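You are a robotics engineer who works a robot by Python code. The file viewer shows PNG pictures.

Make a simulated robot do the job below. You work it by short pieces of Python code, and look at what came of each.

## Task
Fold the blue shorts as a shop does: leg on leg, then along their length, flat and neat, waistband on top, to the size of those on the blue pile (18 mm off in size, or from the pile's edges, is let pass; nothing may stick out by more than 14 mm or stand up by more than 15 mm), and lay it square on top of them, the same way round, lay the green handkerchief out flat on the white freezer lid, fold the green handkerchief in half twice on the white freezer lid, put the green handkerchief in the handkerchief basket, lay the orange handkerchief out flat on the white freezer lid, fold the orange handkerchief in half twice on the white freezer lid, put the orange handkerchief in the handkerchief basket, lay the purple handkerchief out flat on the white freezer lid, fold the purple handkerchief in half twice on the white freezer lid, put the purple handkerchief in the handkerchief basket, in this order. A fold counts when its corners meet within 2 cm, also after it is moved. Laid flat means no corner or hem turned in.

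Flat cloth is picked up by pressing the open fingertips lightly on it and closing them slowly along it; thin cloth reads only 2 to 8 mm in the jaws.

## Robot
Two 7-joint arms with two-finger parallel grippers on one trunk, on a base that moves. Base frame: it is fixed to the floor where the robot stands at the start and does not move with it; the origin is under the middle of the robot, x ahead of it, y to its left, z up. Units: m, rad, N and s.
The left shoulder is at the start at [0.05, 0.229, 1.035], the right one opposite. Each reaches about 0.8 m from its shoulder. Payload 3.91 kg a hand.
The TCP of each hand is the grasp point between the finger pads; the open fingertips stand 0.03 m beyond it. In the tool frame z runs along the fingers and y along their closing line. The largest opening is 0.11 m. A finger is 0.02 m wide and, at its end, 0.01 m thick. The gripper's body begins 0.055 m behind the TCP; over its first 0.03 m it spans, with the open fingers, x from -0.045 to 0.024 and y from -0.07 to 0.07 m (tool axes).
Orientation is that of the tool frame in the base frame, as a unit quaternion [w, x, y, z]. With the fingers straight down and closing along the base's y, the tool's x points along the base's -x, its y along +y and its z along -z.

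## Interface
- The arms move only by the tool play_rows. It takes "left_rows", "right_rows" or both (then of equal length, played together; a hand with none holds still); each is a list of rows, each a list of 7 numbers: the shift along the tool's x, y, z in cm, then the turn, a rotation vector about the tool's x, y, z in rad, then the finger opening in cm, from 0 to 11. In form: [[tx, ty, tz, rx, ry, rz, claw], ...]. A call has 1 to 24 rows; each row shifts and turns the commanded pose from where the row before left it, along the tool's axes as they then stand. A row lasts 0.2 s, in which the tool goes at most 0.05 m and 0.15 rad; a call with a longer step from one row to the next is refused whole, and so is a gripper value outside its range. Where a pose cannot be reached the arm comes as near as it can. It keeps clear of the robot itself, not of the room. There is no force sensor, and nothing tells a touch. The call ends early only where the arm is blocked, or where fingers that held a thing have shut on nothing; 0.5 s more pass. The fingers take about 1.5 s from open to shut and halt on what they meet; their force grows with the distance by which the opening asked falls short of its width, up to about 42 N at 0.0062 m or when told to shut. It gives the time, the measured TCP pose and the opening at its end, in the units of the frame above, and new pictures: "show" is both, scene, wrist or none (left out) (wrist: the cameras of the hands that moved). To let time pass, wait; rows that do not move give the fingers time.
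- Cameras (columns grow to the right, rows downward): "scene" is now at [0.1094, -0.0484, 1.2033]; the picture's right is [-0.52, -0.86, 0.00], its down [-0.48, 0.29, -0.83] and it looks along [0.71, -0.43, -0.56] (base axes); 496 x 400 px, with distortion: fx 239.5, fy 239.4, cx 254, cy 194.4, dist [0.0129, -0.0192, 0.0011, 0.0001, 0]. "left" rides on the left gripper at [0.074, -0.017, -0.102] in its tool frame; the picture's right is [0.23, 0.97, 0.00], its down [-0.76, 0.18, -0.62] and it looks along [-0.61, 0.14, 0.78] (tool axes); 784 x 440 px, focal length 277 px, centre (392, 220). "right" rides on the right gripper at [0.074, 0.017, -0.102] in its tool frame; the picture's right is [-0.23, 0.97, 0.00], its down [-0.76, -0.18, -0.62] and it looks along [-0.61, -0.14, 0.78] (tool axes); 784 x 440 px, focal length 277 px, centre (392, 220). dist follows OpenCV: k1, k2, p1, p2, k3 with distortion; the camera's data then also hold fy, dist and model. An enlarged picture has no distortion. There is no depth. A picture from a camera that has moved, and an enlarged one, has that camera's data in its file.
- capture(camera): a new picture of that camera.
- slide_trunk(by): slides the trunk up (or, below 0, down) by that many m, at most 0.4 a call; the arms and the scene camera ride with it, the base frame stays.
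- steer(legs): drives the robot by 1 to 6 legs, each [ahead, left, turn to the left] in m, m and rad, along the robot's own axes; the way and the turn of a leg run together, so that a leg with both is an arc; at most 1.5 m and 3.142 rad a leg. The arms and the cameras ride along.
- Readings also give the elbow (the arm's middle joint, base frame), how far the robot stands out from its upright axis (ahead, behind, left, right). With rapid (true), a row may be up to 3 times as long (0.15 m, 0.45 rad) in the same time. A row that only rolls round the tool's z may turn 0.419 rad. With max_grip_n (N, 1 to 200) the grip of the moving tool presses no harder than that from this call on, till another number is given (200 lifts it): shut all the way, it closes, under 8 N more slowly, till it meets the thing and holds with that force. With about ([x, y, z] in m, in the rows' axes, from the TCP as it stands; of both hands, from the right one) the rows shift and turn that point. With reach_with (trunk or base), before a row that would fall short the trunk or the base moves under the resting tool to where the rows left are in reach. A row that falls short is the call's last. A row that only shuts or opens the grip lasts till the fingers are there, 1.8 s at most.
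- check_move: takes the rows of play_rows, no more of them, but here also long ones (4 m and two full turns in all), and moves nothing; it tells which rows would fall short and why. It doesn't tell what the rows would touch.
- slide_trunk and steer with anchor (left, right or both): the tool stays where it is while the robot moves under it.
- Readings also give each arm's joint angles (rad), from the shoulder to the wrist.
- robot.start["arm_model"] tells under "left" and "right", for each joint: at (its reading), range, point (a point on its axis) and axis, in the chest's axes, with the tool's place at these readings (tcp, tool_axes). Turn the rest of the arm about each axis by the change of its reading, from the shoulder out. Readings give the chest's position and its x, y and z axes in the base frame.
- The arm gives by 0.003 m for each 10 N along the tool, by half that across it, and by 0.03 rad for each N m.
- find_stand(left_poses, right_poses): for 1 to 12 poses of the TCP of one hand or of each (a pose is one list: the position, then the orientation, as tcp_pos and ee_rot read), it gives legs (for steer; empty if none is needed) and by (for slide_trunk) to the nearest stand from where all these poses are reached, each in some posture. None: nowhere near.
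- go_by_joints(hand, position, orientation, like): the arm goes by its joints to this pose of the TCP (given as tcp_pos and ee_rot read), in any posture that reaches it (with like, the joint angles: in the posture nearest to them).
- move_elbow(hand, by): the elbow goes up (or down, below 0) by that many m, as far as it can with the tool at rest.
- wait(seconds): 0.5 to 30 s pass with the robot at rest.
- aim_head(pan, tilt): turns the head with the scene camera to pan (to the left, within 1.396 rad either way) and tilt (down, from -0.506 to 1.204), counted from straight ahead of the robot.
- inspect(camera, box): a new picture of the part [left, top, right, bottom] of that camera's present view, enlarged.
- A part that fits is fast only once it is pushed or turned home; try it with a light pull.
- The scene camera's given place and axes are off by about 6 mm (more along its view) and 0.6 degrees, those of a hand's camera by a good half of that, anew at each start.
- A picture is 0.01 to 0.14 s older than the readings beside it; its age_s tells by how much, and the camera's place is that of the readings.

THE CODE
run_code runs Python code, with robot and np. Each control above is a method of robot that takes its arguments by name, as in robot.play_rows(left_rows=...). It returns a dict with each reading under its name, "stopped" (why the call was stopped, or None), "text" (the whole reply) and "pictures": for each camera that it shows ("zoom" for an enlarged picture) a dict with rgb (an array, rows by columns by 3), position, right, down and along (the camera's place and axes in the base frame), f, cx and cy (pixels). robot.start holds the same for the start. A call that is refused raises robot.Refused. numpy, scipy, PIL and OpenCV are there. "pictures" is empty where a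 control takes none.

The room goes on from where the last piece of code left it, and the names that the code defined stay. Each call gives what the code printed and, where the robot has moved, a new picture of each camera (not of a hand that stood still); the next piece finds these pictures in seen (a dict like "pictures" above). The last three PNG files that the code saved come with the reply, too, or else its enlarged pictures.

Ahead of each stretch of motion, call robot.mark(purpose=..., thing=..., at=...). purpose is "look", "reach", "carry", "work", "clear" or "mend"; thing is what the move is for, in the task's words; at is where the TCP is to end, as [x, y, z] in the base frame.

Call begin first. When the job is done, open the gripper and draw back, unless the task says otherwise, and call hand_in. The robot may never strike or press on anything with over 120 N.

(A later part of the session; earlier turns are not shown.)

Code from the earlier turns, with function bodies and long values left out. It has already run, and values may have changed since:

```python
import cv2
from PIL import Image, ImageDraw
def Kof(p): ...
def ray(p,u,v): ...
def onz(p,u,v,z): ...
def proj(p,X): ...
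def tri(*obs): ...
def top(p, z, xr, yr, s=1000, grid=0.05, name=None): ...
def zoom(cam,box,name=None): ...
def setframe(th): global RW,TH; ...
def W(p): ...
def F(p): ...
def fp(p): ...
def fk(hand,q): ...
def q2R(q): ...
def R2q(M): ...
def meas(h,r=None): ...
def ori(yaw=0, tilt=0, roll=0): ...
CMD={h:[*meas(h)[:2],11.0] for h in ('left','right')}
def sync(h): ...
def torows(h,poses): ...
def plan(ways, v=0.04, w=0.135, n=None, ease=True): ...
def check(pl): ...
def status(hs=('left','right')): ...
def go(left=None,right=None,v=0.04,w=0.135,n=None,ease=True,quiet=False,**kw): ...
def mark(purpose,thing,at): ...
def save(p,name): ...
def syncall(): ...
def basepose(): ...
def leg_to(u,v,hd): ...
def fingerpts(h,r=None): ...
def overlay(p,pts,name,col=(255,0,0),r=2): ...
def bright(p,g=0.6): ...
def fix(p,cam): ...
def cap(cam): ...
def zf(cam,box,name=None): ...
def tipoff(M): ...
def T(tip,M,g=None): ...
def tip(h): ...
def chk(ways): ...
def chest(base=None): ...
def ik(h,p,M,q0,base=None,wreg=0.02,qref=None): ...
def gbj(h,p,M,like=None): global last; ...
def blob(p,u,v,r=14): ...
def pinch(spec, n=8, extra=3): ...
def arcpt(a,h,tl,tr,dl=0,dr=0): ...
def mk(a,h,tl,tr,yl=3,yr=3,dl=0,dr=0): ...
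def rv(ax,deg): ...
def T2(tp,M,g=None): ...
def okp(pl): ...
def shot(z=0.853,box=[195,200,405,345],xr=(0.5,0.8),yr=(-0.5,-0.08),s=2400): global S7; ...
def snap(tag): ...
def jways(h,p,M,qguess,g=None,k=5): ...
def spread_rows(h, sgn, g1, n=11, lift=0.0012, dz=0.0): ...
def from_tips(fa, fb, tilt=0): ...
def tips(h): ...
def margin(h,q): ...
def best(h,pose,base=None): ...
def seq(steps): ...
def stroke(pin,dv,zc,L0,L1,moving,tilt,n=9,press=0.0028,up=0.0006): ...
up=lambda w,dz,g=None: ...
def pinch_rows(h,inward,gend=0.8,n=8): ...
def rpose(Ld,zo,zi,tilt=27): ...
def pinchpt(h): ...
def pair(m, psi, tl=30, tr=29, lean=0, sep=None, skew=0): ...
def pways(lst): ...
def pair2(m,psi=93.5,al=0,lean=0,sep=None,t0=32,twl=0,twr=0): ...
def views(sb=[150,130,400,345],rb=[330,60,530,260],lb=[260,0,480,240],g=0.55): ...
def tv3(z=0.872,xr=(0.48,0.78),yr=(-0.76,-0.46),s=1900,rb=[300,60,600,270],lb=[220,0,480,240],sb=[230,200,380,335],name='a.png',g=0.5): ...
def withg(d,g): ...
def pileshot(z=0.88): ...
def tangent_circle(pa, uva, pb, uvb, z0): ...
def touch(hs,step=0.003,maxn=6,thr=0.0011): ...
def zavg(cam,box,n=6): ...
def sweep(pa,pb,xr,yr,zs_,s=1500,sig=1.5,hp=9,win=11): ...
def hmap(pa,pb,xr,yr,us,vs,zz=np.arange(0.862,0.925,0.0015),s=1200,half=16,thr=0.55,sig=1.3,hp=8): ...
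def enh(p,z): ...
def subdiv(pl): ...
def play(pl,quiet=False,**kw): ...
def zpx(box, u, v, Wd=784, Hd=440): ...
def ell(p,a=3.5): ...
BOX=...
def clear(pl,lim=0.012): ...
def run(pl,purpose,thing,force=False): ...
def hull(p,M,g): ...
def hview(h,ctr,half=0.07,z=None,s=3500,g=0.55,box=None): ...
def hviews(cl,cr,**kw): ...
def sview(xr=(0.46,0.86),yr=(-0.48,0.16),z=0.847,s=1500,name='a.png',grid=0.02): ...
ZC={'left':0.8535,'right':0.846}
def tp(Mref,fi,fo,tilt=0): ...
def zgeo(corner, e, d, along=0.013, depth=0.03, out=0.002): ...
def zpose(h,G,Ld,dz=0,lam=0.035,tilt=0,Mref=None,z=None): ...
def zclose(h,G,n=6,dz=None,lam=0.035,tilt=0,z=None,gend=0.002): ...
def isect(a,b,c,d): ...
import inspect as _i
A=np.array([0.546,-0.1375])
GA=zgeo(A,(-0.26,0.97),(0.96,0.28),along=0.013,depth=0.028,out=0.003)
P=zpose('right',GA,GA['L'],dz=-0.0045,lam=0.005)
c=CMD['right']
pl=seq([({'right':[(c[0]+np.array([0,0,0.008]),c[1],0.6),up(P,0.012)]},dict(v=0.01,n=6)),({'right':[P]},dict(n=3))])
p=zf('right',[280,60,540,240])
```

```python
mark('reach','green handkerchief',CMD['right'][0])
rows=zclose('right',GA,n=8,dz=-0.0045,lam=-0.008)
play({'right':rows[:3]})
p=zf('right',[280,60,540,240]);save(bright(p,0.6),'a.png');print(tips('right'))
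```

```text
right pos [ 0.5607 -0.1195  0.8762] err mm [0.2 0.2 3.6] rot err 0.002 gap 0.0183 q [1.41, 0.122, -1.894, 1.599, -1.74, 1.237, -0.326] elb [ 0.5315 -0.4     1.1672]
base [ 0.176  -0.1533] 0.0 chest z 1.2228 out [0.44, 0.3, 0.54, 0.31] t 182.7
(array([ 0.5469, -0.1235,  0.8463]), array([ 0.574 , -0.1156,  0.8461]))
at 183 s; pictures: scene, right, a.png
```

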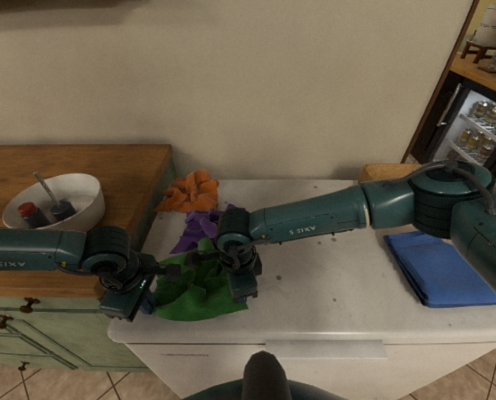

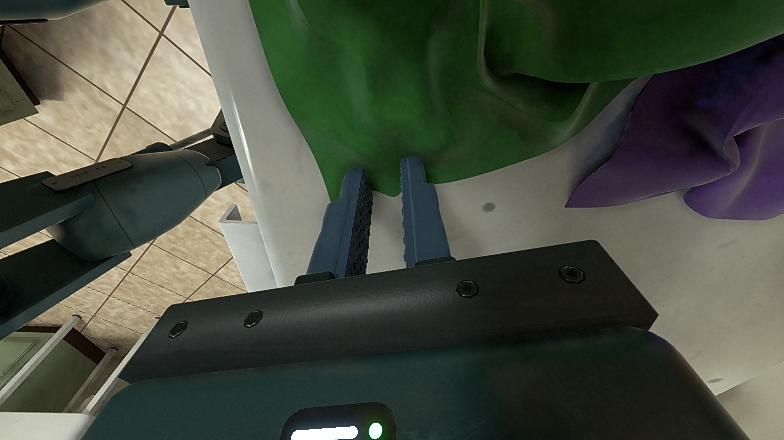

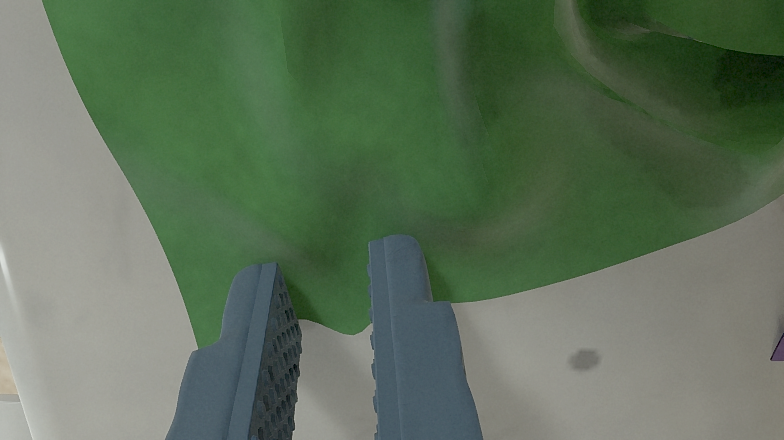

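```python
play({'right':rows[3:]})
p=zf('right',[280,60,540,240]);save(bright(p,0.6),'a.png');print(tips('right'))
sview(xr=(0.46,1.0),yr=(-0.5,0.2),s=1200,name='b.png')
```

```text
right pos [ 0.5687 -0.1167  0.8762] err mm [-0.1  0.6  3.7] rot err 0.004 gap 0.0017 q [1.408, 0.11, -1.888, 1.562, -1.731, 1.239, -0.354] elb [ 0.5315 -0.397   1.1672]
base [ 0.176  -0.1533] 0.0 chest z 1.2228 out [0.45, 0.3, 0.54, 0.3] t 184.0
(array([ 0.5629, -0.1183,  0.8462]), array([ 0.5741, -0.115 ,  0.8462]))
at 184 s; pictures: scene, right, a.png, b.png
```

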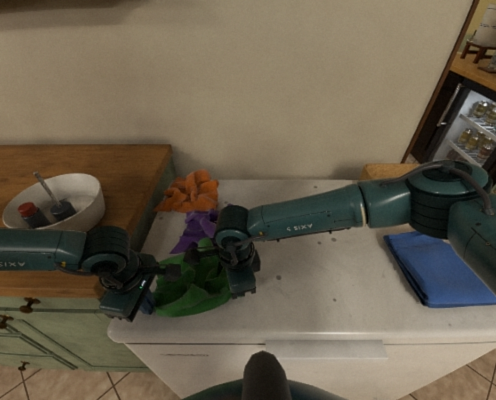

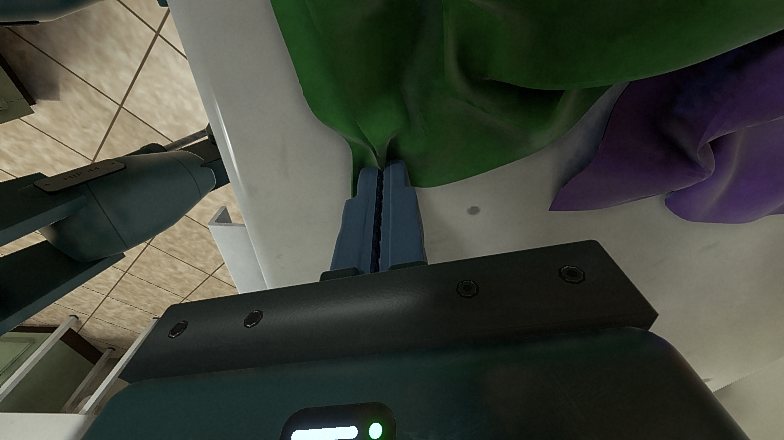

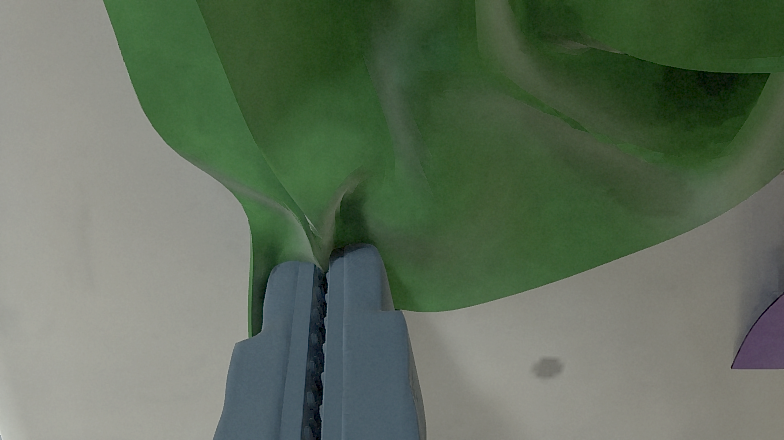

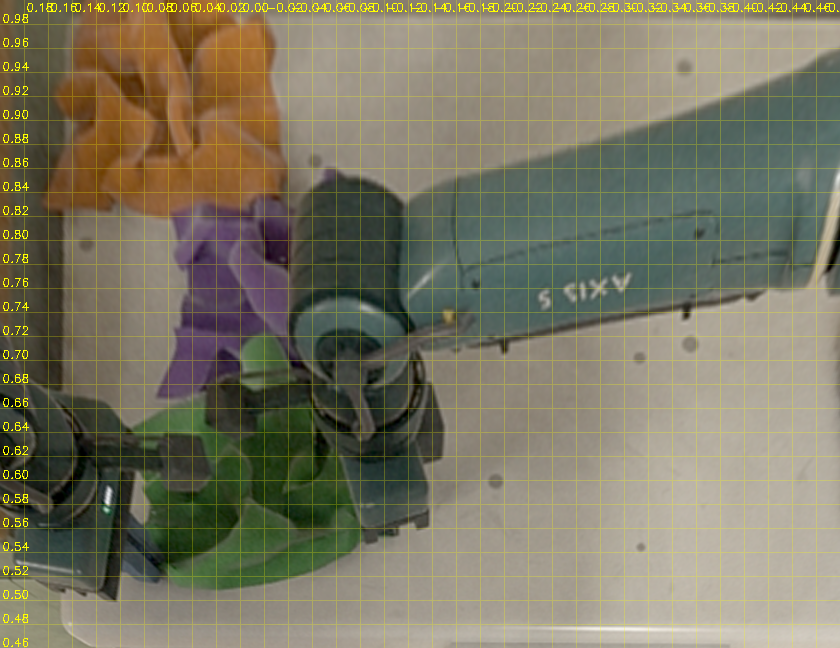

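```python
def HM(h,lean=0,tilt=0,yaw=0):
    # closing along u; lean>0: fingertips point forward(+u); tilt>0: fingertips toward the other hand
    return rv([0,0,1],yaw)@rv([0,1,0],-lean)@ori(-90 if h=='left' else 90,tilt)
def PP(p,M,g=None): return (np.array(p,float)-0.03*M[:,2],M,g)   # pose from the fingertips' end centre
def both(u,vc,sep,z,lean=0,tilt=0,g=None):
    return {'left':PP((u,vc+sep/2,z+0.0065),HM('left',lean,tilt),g),'right':PP((u,vc-sep/2,z),HM('right',lean,tilt),g)}
def ways(*bs): return {h:[b[h] for b in bs] for h in bs[0]}
print(HM('left',30)[:,2],HM('right',30,10)[:,2],HM('left',30,10)[:,2])
for lean in (20,35,50):
    pl=plan(ways(both(0.57,-0.03,0.205,0.97,lean*0.3),both(0.62,-0.10,0.21,1.11,lean*0.8),both(0.80,-0.285,0.212,1.13,lean)),v=0.04)
    print(lean,okp(pl),len(pl['left']),clear(pl))
for lean in (20,35,50):
    pl=plan(ways(both(0.57,-0.03,0.205,0.97,lean*0.3),both(0.62,-0.10,0.21,1.11,lean*0.8),both(0.80,-0.285,0.212,1.13,lean),both(0.68,-0.285,0.212,0.98,lean),both(0.54,-0.285,0.212,0.87,5)),v=0.04)
    print(lean,okp(pl),len(pl['left']),clear(pl))
```

```text
[ 0.5    0.    -0.866] [ 0.4924  0.1736 -0.8529] [ 0.4924 -0.1736 -0.8529]
20 ok 15 {'hands': 0.008}
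35 ok 15 {'hands': 0.009}
50 ok 15 {'hands': 0.009}
20 ok 29 {'hands': 0.007}
35 ok 29 {'hands': 0.008}
50 ok 30 {'hands': 0.009}
at 184 s; pictures: scene
```

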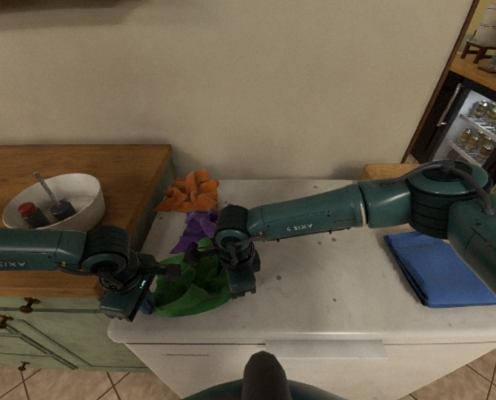

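```python
pl=plan(ways(both(0.57,-0.025,0.205,0.97,8),both(0.60,-0.08,0.21,1.12,22),both(0.66,-0.22,0.212,1.15,28),both(0.80,-0.295,0.212,1.135,32)),v=0.035)
run(pl,'carry','green handkerchief')
robot.wait(seconds=0.5)
p=zf('scene',[200,60,440,300]);save(bright(p,0.7),'a.png')
```

```text
ok 18 {'hands': 0.009}
left pos [ 0.784  -0.1892  1.1662] err mm [-0.1 -0.2 -0.7] rot err 0.008 gap 0.0017 q [1.913, 0.023, -1.761, 1.115, -1.682, 1.307, -0.447] elb [0.5222 0.0637 1.3209]
right pos [ 0.7837 -0.4011  1.1603] err mm [-0.4 -0.1 -0.1] rot err 0.005 gap 0.0017 q [1.815, 0.787, -1.609, 1.525, -1.787, 1.304, -0.805] elb [ 0.4517 -0.5869  1.276 ]
base [ 0.176  -0.1533] 0.0 chest z 1.2206 out [0.64, 0.3, 0.3, 0.5] t 188.2
at 189 s; pictures: scene, right, left, a.png
```

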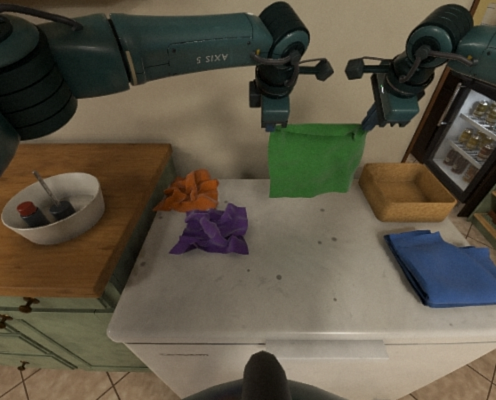

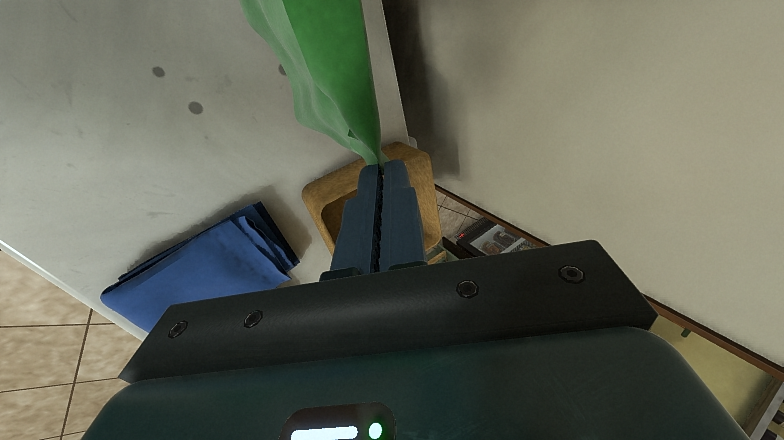

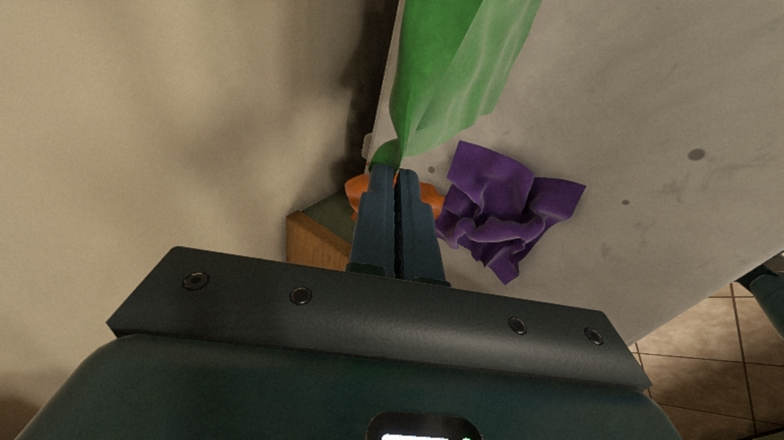

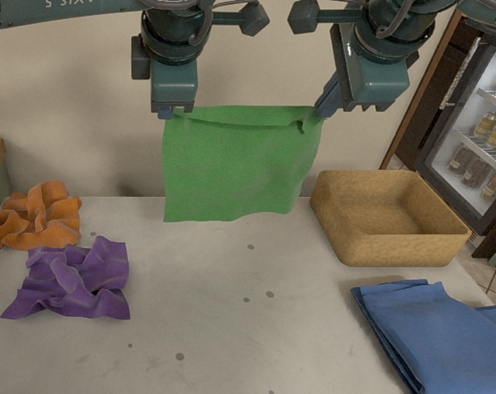

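```python
S=zf('scene',[260,105,385,205]);save(bright(S,0.7),'a.png')
L_=zf('left',[330,0,570,190]);R_=zf('right',[210,0,450,190])
Image.fromarray(np.hstack([cv2.resize(bright(L_,0.7)['rgb'],(560,440)),cv2.resize(bright(R_,0.7)['rgb'],(560,440))])).save('b.png')
print(S['rgb'].shape,L_['rgb'].shape)
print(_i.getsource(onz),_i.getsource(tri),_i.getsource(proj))
```

```text
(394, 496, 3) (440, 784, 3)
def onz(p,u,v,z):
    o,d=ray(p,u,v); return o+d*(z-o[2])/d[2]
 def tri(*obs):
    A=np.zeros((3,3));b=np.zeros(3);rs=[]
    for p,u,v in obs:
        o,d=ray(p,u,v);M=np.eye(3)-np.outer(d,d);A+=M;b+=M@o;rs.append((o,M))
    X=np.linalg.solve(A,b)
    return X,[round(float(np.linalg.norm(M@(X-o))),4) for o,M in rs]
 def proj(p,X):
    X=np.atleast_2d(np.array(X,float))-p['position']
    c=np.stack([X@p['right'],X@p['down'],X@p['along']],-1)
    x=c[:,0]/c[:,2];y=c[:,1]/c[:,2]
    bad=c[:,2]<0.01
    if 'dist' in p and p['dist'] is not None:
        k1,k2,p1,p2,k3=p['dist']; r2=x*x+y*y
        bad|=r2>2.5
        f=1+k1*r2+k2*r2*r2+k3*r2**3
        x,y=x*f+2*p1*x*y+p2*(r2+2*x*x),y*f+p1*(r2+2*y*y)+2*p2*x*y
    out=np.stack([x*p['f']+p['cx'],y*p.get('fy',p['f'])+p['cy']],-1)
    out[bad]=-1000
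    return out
at 192 s; pictures: a.png, b.png
```

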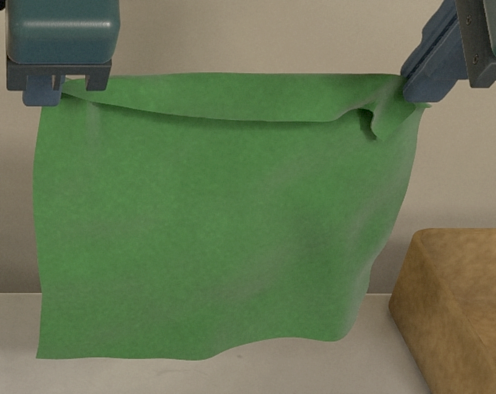

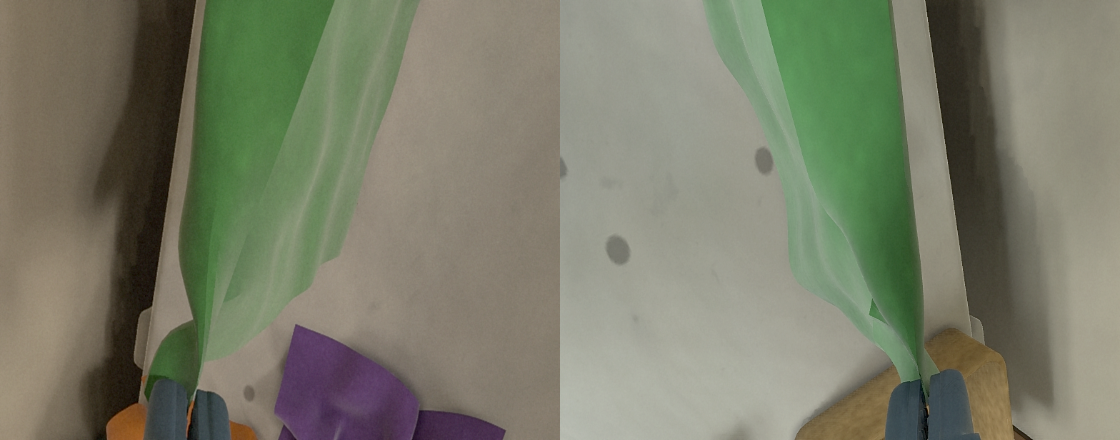

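```python
def onu(p,a,b,u):
    o,d=ray(p,a,b);return o+d*(u-o[0])/d[0]
for k,(a,b) in dict(bl=(37,357),br=(348,338),bm=(200,359),tl=(43,107),tr=(429,105),tm=(230,73),fl=(230,121),fr=(377,139),flL=(62,93)).items(): print(k,onu(S,a,b,0.80).round(4))
print(tips('left'),tips('right'))
```

```text
bl [ 0.8    -0.1961  0.9309]
br [ 0.8    -0.414   0.9478]
bm [ 0.8    -0.3129  0.9285]
tl [ 0.8    -0.1917  1.1241]
tr [ 0.8    -0.4153  1.1249]
tm [ 0.8    -0.2965  1.1447]
fl [ 0.8    -0.3017  1.115 ]
fr [ 0.8    -0.3912  1.1031]
flL [ 0.8    -0.2022  1.1328]
(array([ 0.8048, -0.1892,  1.1438]), array([ 0.7949, -0.1891,  1.1376])) (array([ 0.7946, -0.4012,  1.1317]), array([ 0.8045, -0.4012,  1.1379]))
at 192 s; pictures: none, as the robot has not moved
```

```python
VC=-0.295
pl=plan(ways(both(0.79,VC,0.213,1.075,30),both(0.715,VC,0.214,0.995,22),both(0.615,VC,0.214,0.92,6),both(0.535,VC,0.214,0.882,-10)),v=0.025)
run(pl,'work','green handkerchief')
sview(xr=(0.46,0.86),yr=(-0.48,-0.10),s=1600,name='a.png')
```

```text
ok 15 {'hands': 0.023}
left pos [ 0.5411 -0.1876  0.9171] err mm [ 0.9  0.4 -0.9] rot err 0.006 gap 0.0017 q [1.517, 0.126, -1.878, 1.611, -1.454, 1.276, -0.117] elb [0.5371 0.0965 1.1971]
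right pos [ 0.5395 -0.4025  0.9114] err mm [-0.7 -0.5 -0.1] rot err 0.005 gap 0.0017 q [1.48, 1.009, -1.871, 1.986, -1.623, 1.339, -0.597] elb [ 0.4054 -0.6338  1.1969]
base [ 0.176  -0.1533] 0.0 chest z 1.22 out [0.45, 0.3, 0.31, 0.55] t 195.0
at 195 s; pictures: scene, right, left, a.png
```

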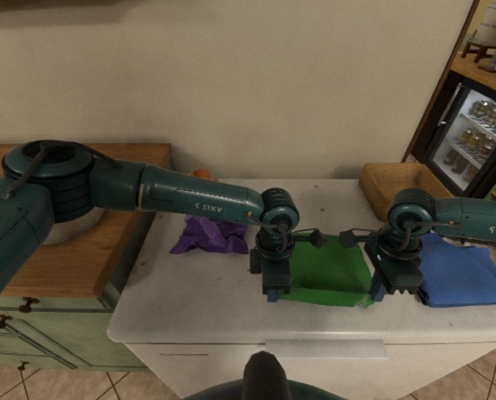

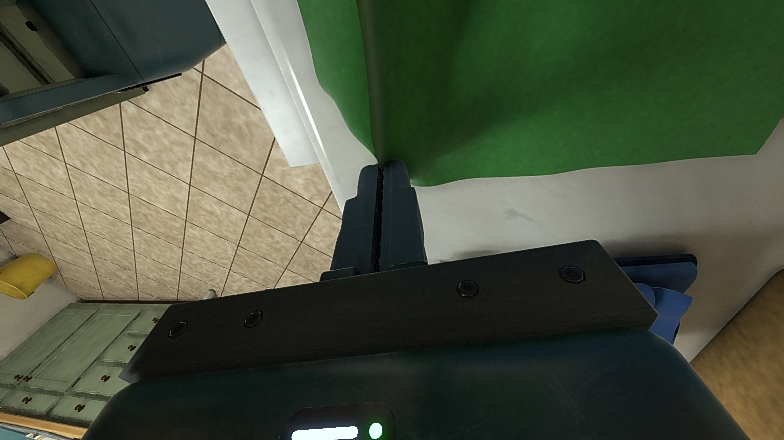

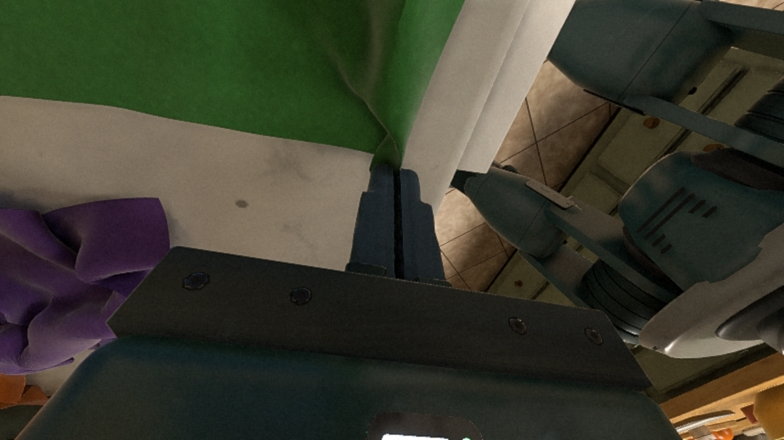

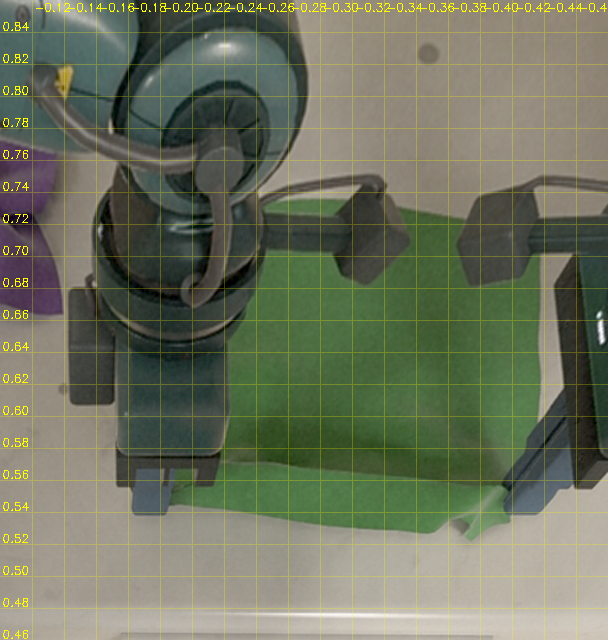

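```python
S=zf('scene',[335,270,400,320]);save(bright(S,0.6),'a.png')
R_=zf('right',[280,40,480,210]);save(bright(R_,0.6),'b.png')
L_=zf('left',[300,20,500,190]);save(bright(L_,0.6),'c.png')
```

```text
at 195 s; pictures: a.png, b.png, c.png
```

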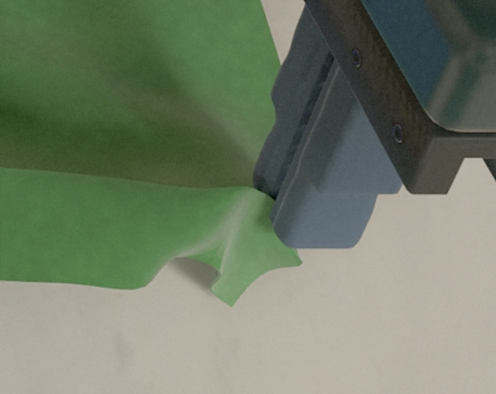

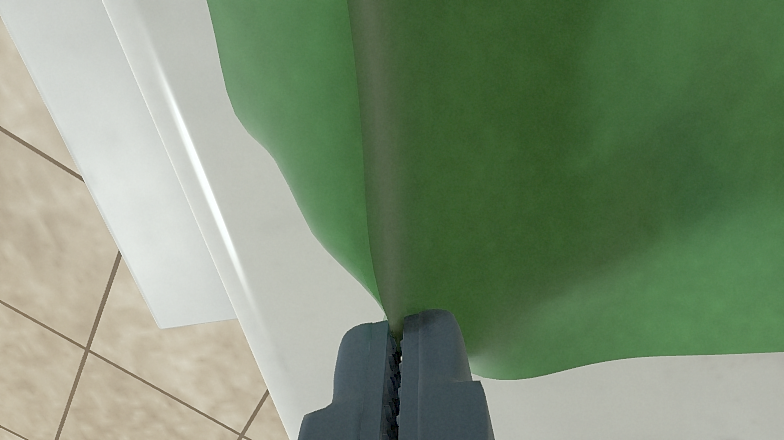

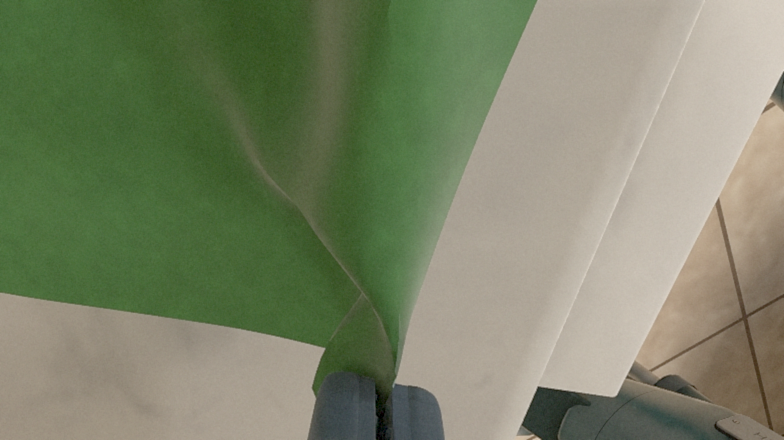

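```python
b1=both(0.545,VC,0.215,0.868,-8);b2=both(0.556,VC,0.216,0.853,-4);b3=both(0.540,VC,0.217,0.8495,0)
b1['left']=both(0.538,VC,0.215,0.868,-8)['left'];b2['left']=both(0.542,VC,0.216,0.855,-4)['left'];b3['left']=both(0.532,VC,0.217,0.8495,0)['left']
pl=plan(ways(b1,b2,b3),v=0.011)
run(pl,'work','green handkerchief')
S=zf('scene',[335,270,400,320]);save(bright(S,0.6),'a.png')
hviews((0.54,-0.21),(0.54,-0.38),half=0.06,s=4000)
```

```text
ok 5 {'hands': 0.025}
left pos [ 0.5315 -0.1872  0.8851] err mm [-0.5 -0.7 -0.9] rot err 0.002 gap 0.0017 q [1.511, 0.101, -1.977, 1.724, -1.703, 1.173, 0.094] elb [0.5378 0.0891 1.193 ]
right pos [ 0.5402 -0.4033  0.8799] err mm [0.2 0.2 0.4] rot err 0.003 gap 0.0017 q [1.407, 1.044, -1.906, 2.061, -1.887, 1.196, -0.483] elb [ 0.3939 -0.64    1.1848]
base [ 0.176  -0.1533] 0.0 chest z 1.22 out [0.42, 0.3, 0.3, 0.55] t 196.5
at 196 s; pictures: scene, right, left, a.png, b.png
```

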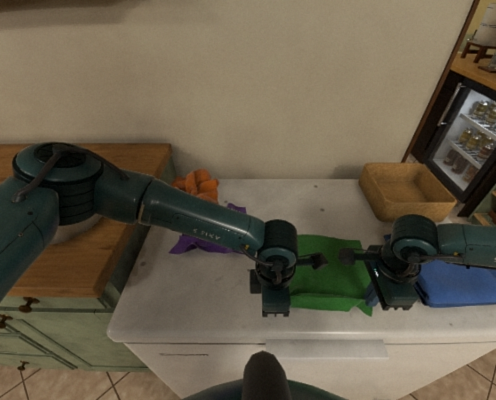

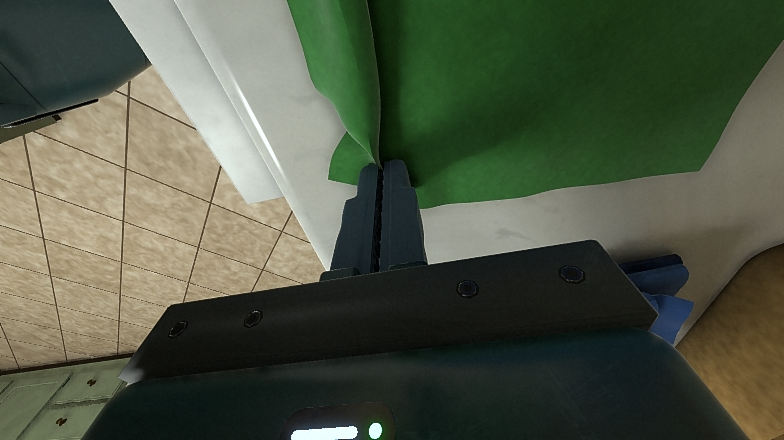

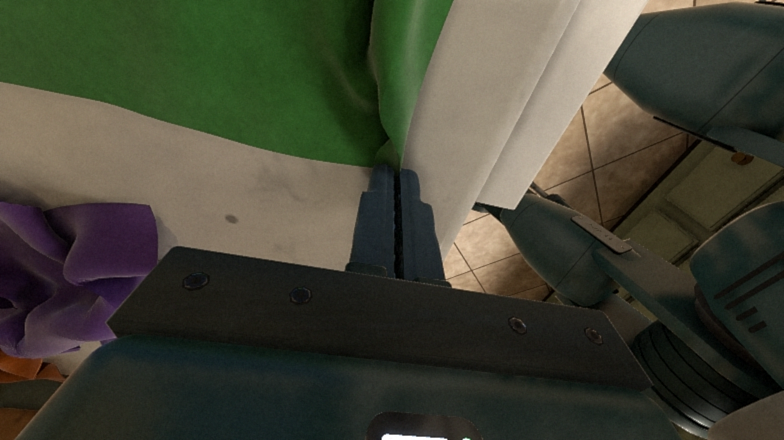

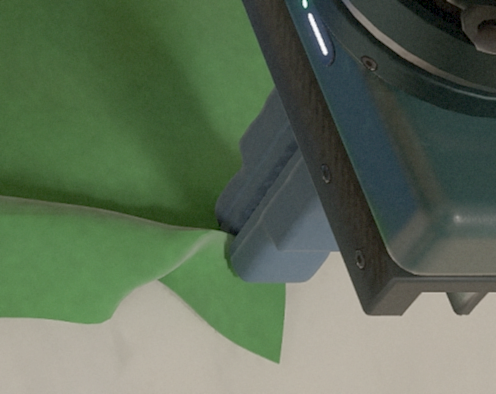

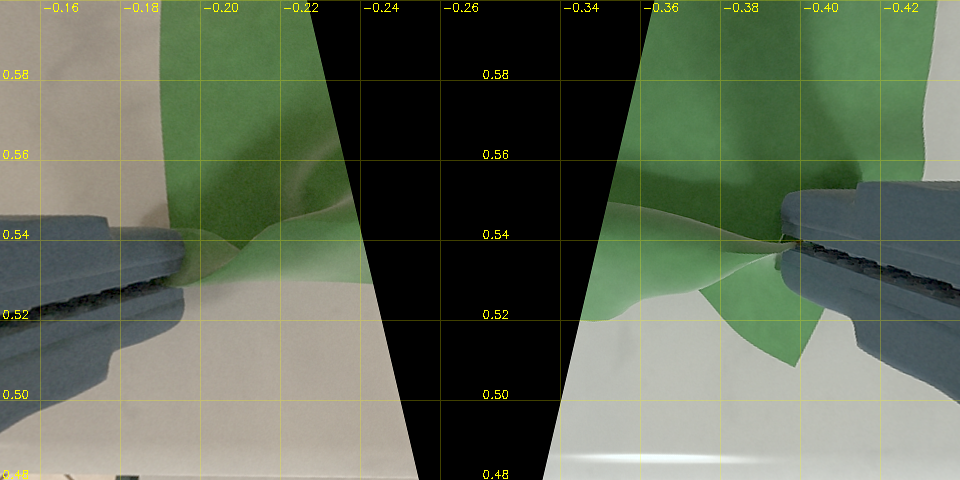

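```python
def sgn_u(h,d=(-1,0,0)): return 1 if CMD[h][1][:,1]@np.array(d)>0 else -1
rr=spread_rows('right',sgn_u('right'),3.2,n=6,lift=0.0005,dz=-0.0015)
rl=spread_rows('left',sgn_u('left'),3.2,n=6,lift=0.0005,dz=0.0)
pl=seq([({'left':rl,'right':rr},dict(raw=True)),({'left':[(rl[-1][0]+np.array([-0.006,0.012,0.035]),rl[-1][1],3.2)],'right':[(rr[-1][0]+np.array([0,-0.012,0.035]),rr[-1][1],3.2)]},dict(n=3))])
run(pl,'clear','green handkerchief')
sview(xr=(0.46,0.86),yr=(-0.48,-0.10),s=1600,name='a.png')
hviews((0.54,-0.21),(0.54,-0.39),half=0.06,s=4000)
```

```text
ok 9 {'hands': 0.029}
right pos [ 0.5242 -0.4155  0.9128] err mm [-0.3  0.  -0.5] rot err 0.006 gap 0.0316 q [1.459, 1.141, -1.871, 2.157, -1.829, 1.271, -0.513] elb [ 0.3709 -0.6555  1.198 ]
left pos [ 0.5106 -0.1742  0.9201] err mm [ 0.1  0.3 -1.2] rot err 0.001 gap 0.0322 q [1.574, 0.161, -1.932, 1.864, -1.66, 1.22, 0.148] elb [0.5377 0.1073 1.2141]
base [ 0.176  -0.1533] 0.0 chest z 1.22 out [0.41, 0.3, 0.32, 0.57] t 198.7
at 199 s; pictures: scene, right, left, a.png, b.png
```

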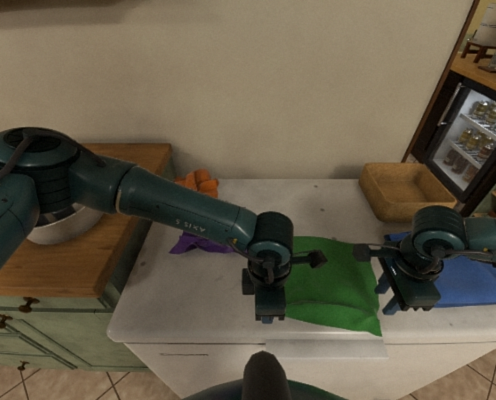

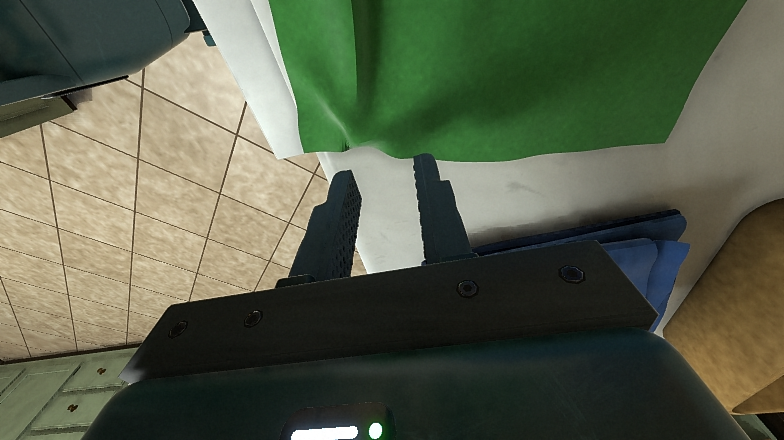

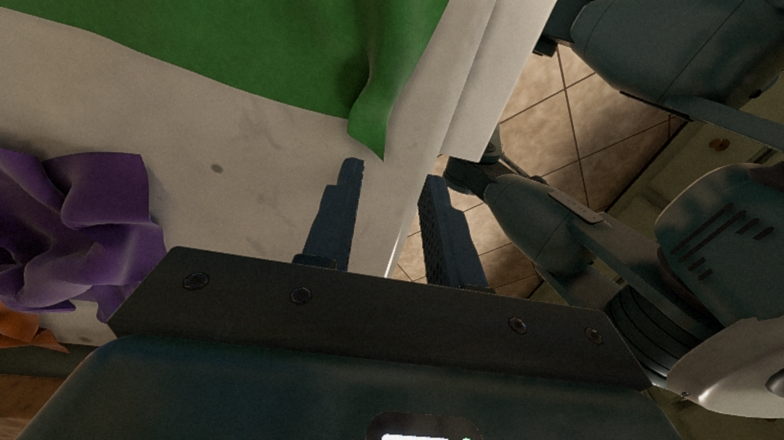

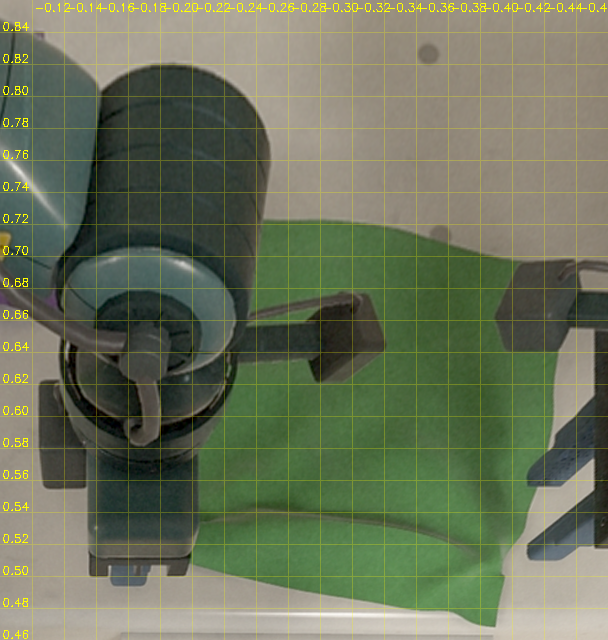

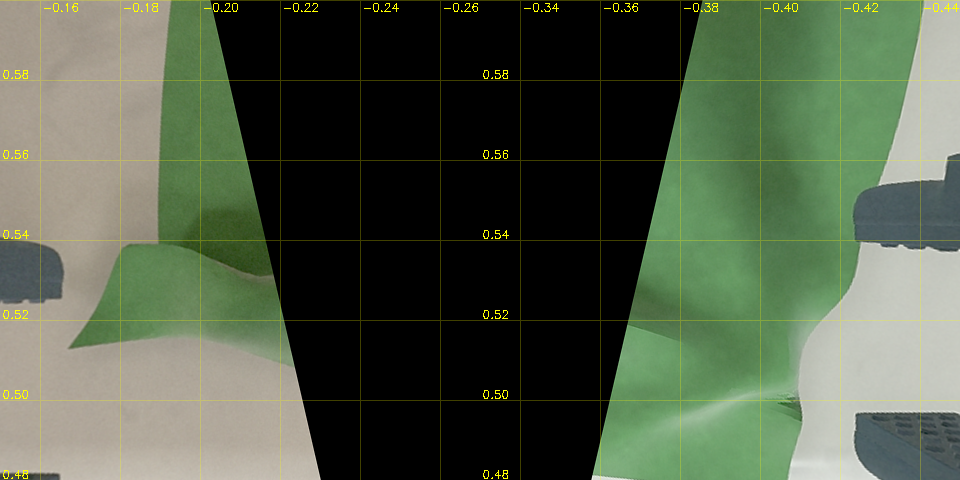

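```python
S=zf('scene',[270,225,400,345]);save(bright(S,0.55),'a.png')
R_=zf('right',[240,0,480,190]);save(bright(R_,0.55),'b.png')
L_=zf('left',[280,0,520,190]);save(bright(L_,0.55),'c.png')
```

```text
at 199 s; pictures: a.png, b.png, c.png
```

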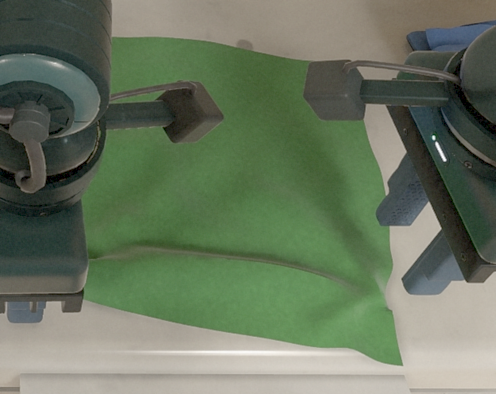

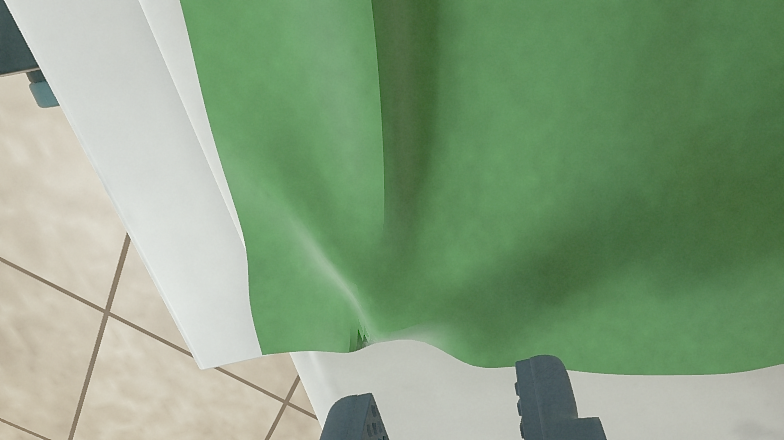

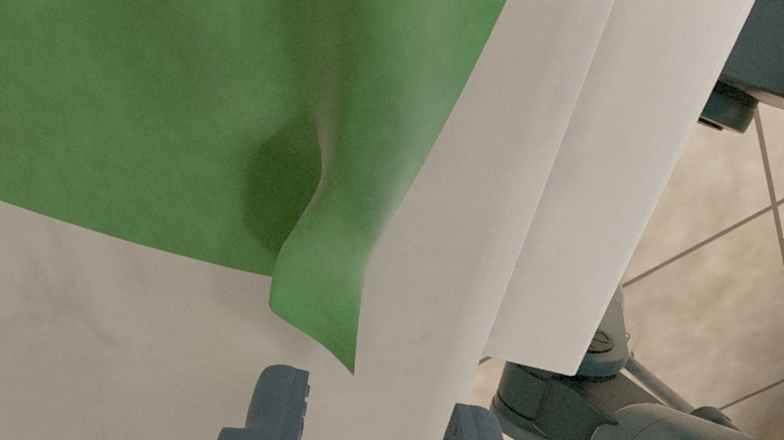

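```python
def iron(h,pin0,pin1,dv,L0,L1,tilt=0,n=10,press=0.003,upz=-0.0005,bias=0.0,zc=None):
    # the pin finger presses and travels pin0->pin1; the other finger runs out along dv from L0 to L1
    z=(ZC[h] if zc is None else zc)+0.009*abs(np.sin(np.radians(tilt)));dv=np.array(dv,float);dv/=np.linalg.norm(dv);rows=[]
    for i in range(n+1):
        s=i/n;pin=np.array(pin0)*(1-s)+np.array(pin1)*s;Ld=L0+(L1-L0)*s
        dzz=min(press+upz,0.12*Ld)+bias*Ld
        rows.append(tp(CMD[h][1],(*pin,z-press),(*(pin+dv*Ld),z-press+dzz),tilt))
    return rows
rl=iron('left',(0.572,-0.205),(0.600,-0.203),(-1,0.05),0.018,0.098,tilt=6)
rr=iron('right',(0.553,-0.392),(0.600,-0.405),(-1,-0.03),0.018,0.098,tilt=6,bias=0.008)
pl=seq([({'left':[up(rl[0],0.03),rl[0]],'right':[up(rr[0],0.03),rr[0]]},dict(v=0.018)),({'left':rl[1:],'right':rr[1:]},dict(raw=True))])
run(pl,'work','green handkerchief')
S=zf('scene',[270,205,410,345]);save(bright(S,0.55),'a.png')
hviews((0.55,-0.21),(0.55,-0.39),half=0.07,s=3500)
```

```text
ok 16 {'hands': 0.024}
right pos [ 0.552  -0.4084  0.8778] err mm [-0.1  1.1  1.4] rot err 0.009 gap 0.0879 q [1.398, 1.075, -1.88, 1.981, -1.752, 1.121, -0.674] elb [ 0.3861 -0.6448  1.184 ]
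left pos [ 0.553  -0.1986  0.8847] err mm [ 1.  -1.1  2.2] rot err 0.016 gap 0.0884 q [1.491, 0.133, -1.948, 1.658, -1.669, 1.087, -0.07] elb [0.5363 0.0994 1.1859]
base [ 0.1761 -0.1533] 0.0 chest z 1.2183 out [0.44, 0.3, 0.31, 0.56] t 202.4
at 202 s; pictures: scene, right, left, a.png, b.png
```

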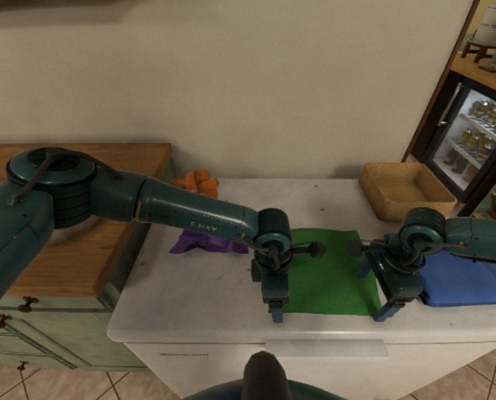

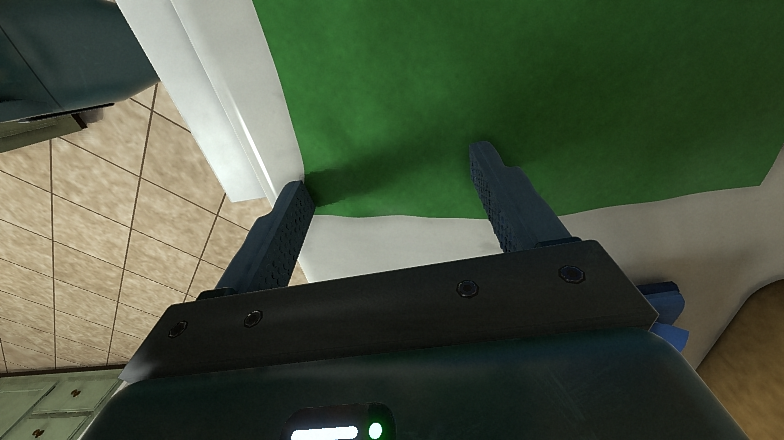

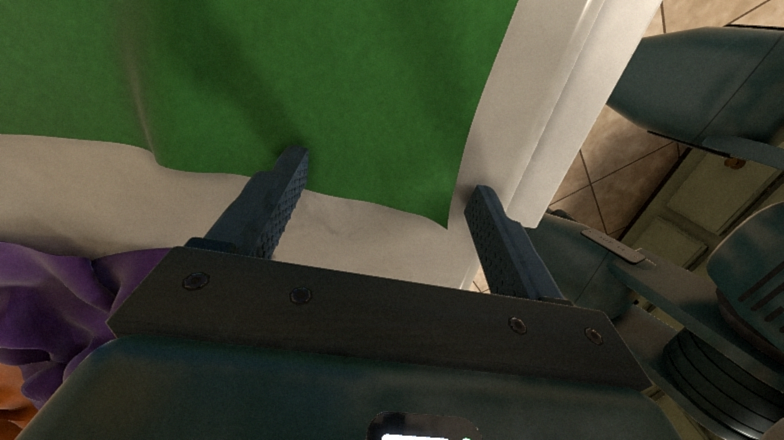

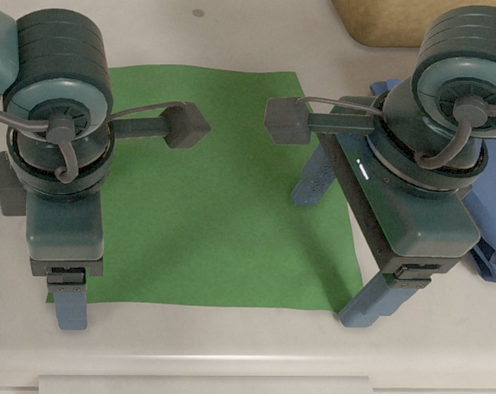

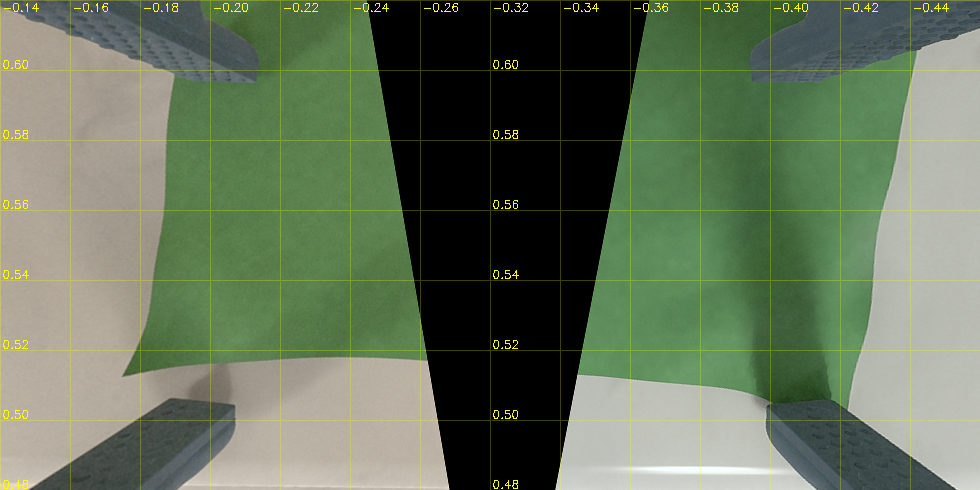

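```python
cl,cr=CMD['left'],CMD['right']
hl=PP((0.732,-0.203,0.8535+0.05),HM('left'),2.8);hr=PP((0.728,-0.438,0.847+0.05),HM('right'),2.8)
pl=seq([({'left':[up(cl,0.025,8.0),hl],'right':[up(cr,0.025,8.0),hr]},dict(v=0.03))])
print(okp(seq([({'left':[hl,up(hl,-0.055)],'right':[hr,up(hr,-0.055)]},{})])))
run(pl,'clear','green handkerchief')
robot.wait(seconds=0.7)
sview(xr=(0.46,0.86),yr=(-0.50,-0.12),s=1600,name='a.png')
hviews((0.72,-0.22),(0.72,-0.42),half=0.07,s=3500)
```

```text
ok
ok 7 {'hands': 0.037}
right pos [ 0.7273 -0.4375  0.9274] err mm [-0.7  0.5  0.4] rot err 0.003 gap 0.0284 q [1.485, 0.721, -1.773, 1.267, -1.553, 1.309, -1.025] elb [ 0.4705 -0.5707  1.196 ]
left pos [ 0.732  -0.2035  0.9329] err mm [ 0.  -0.5 -0.6] rot err 0.008 gap 0.0281 q [1.48, -0.164, -1.831, 0.702, -1.436, 1.349, -0.709] elb [0.5283 0.0067 1.1881]
base [ 0.176  -0.1533] 0.0 chest z 1.2206 out [0.61, 0.3, 0.3, 0.48] t 204.3
at 205 s; pictures: scene, right, left, a.png, b.png
```

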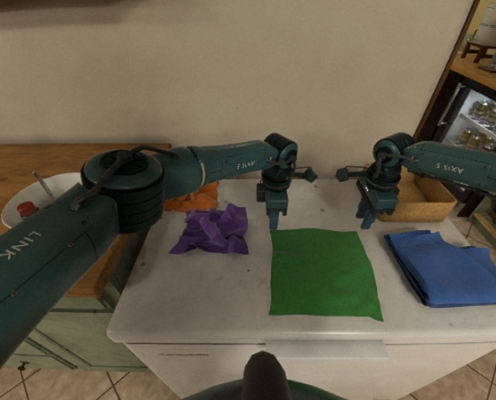

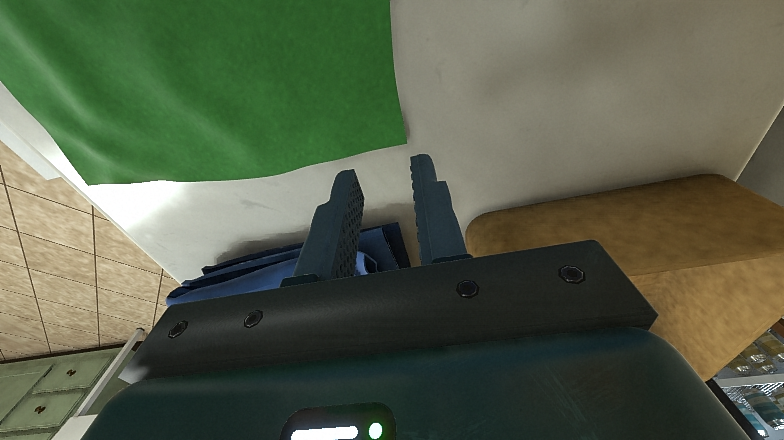

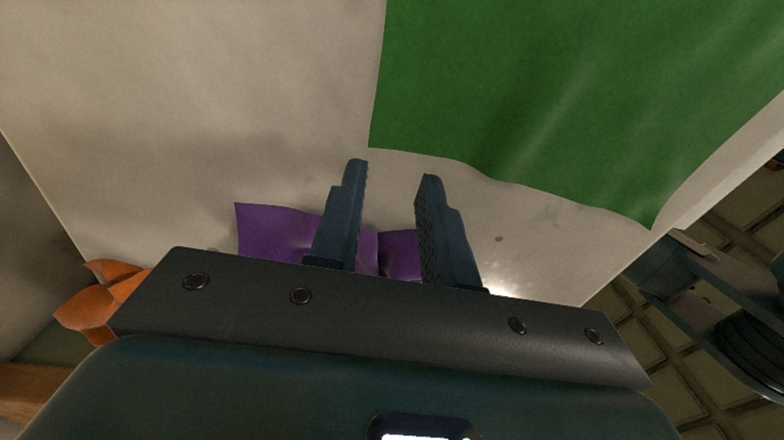

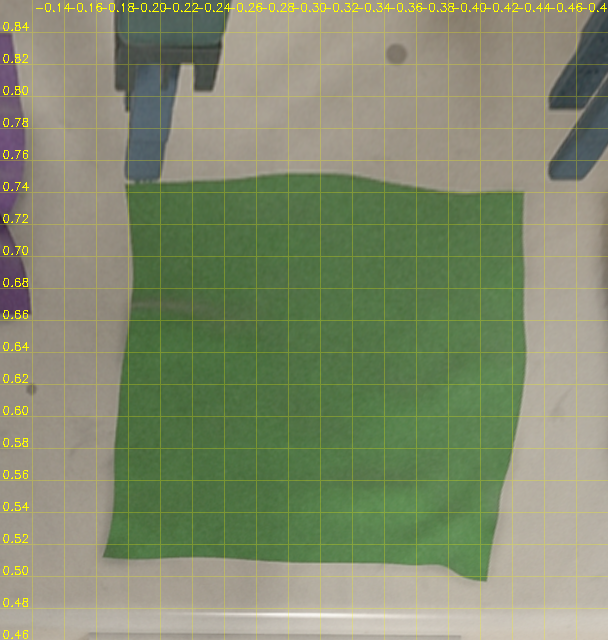

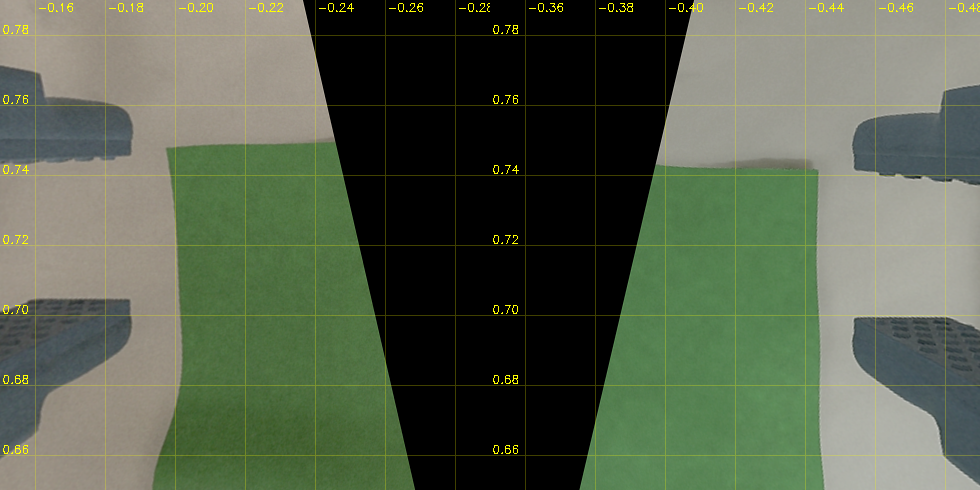

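```python
FL,FR,NL,NR=map(np.array,[(0.748,-0.1975),(0.742,-0.4435),(0.514,-0.179),(0.501,-0.422)])
G={'left':zgeo(FL,(0,-1),(-1,0),along=0.012,depth=0.032,out=-0.005),'right':zgeo(FR,(0,1),(-1,0),along=0.012,depth=0.032,out=-0.005)}
LAM={'left':0.005,'right':0.0}
P={h:zpose(h,G[h],G[h]['L'],dz=-0.004,lam=LAM[h]) for h in G}
ZR={h:zclose(h,G[h],n=7,dz=-0.004,lam=LAM[h]) for h in G}
pl=seq([({h:[up(P[h],0.015),P[h]] for h in G},dict(v=0.014)),({h:ZR[h][:3] for h in G},dict(raw=True))])
run(pl,'reach','green handkerchief')
def fingers(name='b.png'):
    L_=zf('left',[290,90,490,220]);R_=zf('right',[285,90,485,220])
    Image.fromarray(np.hstack([cv2.resize(bright(L_,0.6)['rgb'],(600,390)),cv2.resize(bright(R_,0.6)['rgb'],(600,390))])).save(name)
fingers();print(tips('left'),tips('right'))
```

```text
ok 7 {'hands': 0.033}
right pos [ 0.7181 -0.4308  0.8751] err mm [0.4 0.7 2.1] rot err 0.005 gap 0.013 q [1.391, 0.695, -1.792, 1.248, -1.602, 1.208, -0.998] elb [ 0.4717 -0.5652  1.171 ]
left pos [ 0.7262 -0.2098  0.8843] err mm [ 2.3 -0.3  4.9] rot err 0.007 gap 0.0145 q [1.381, -0.215, -1.861, 0.607, -1.468, 1.276, -0.737] elb [ 0.52   -0.0091  1.1579]
base [ 0.1761 -0.1533] 0.0 chest z 1.2205 out [0.61, 0.3, 0.3, 0.48] t 206.6
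(array([ 0.7384, -0.21  ,  0.8543]), array([ 0.7139, -0.21  ,  0.8543])) (array([ 0.7067, -0.4309,  0.8451]), array([ 0.7297, -0.4309,  0.8451]))
at 207 s; pictures: scene, right, left, b.png
```

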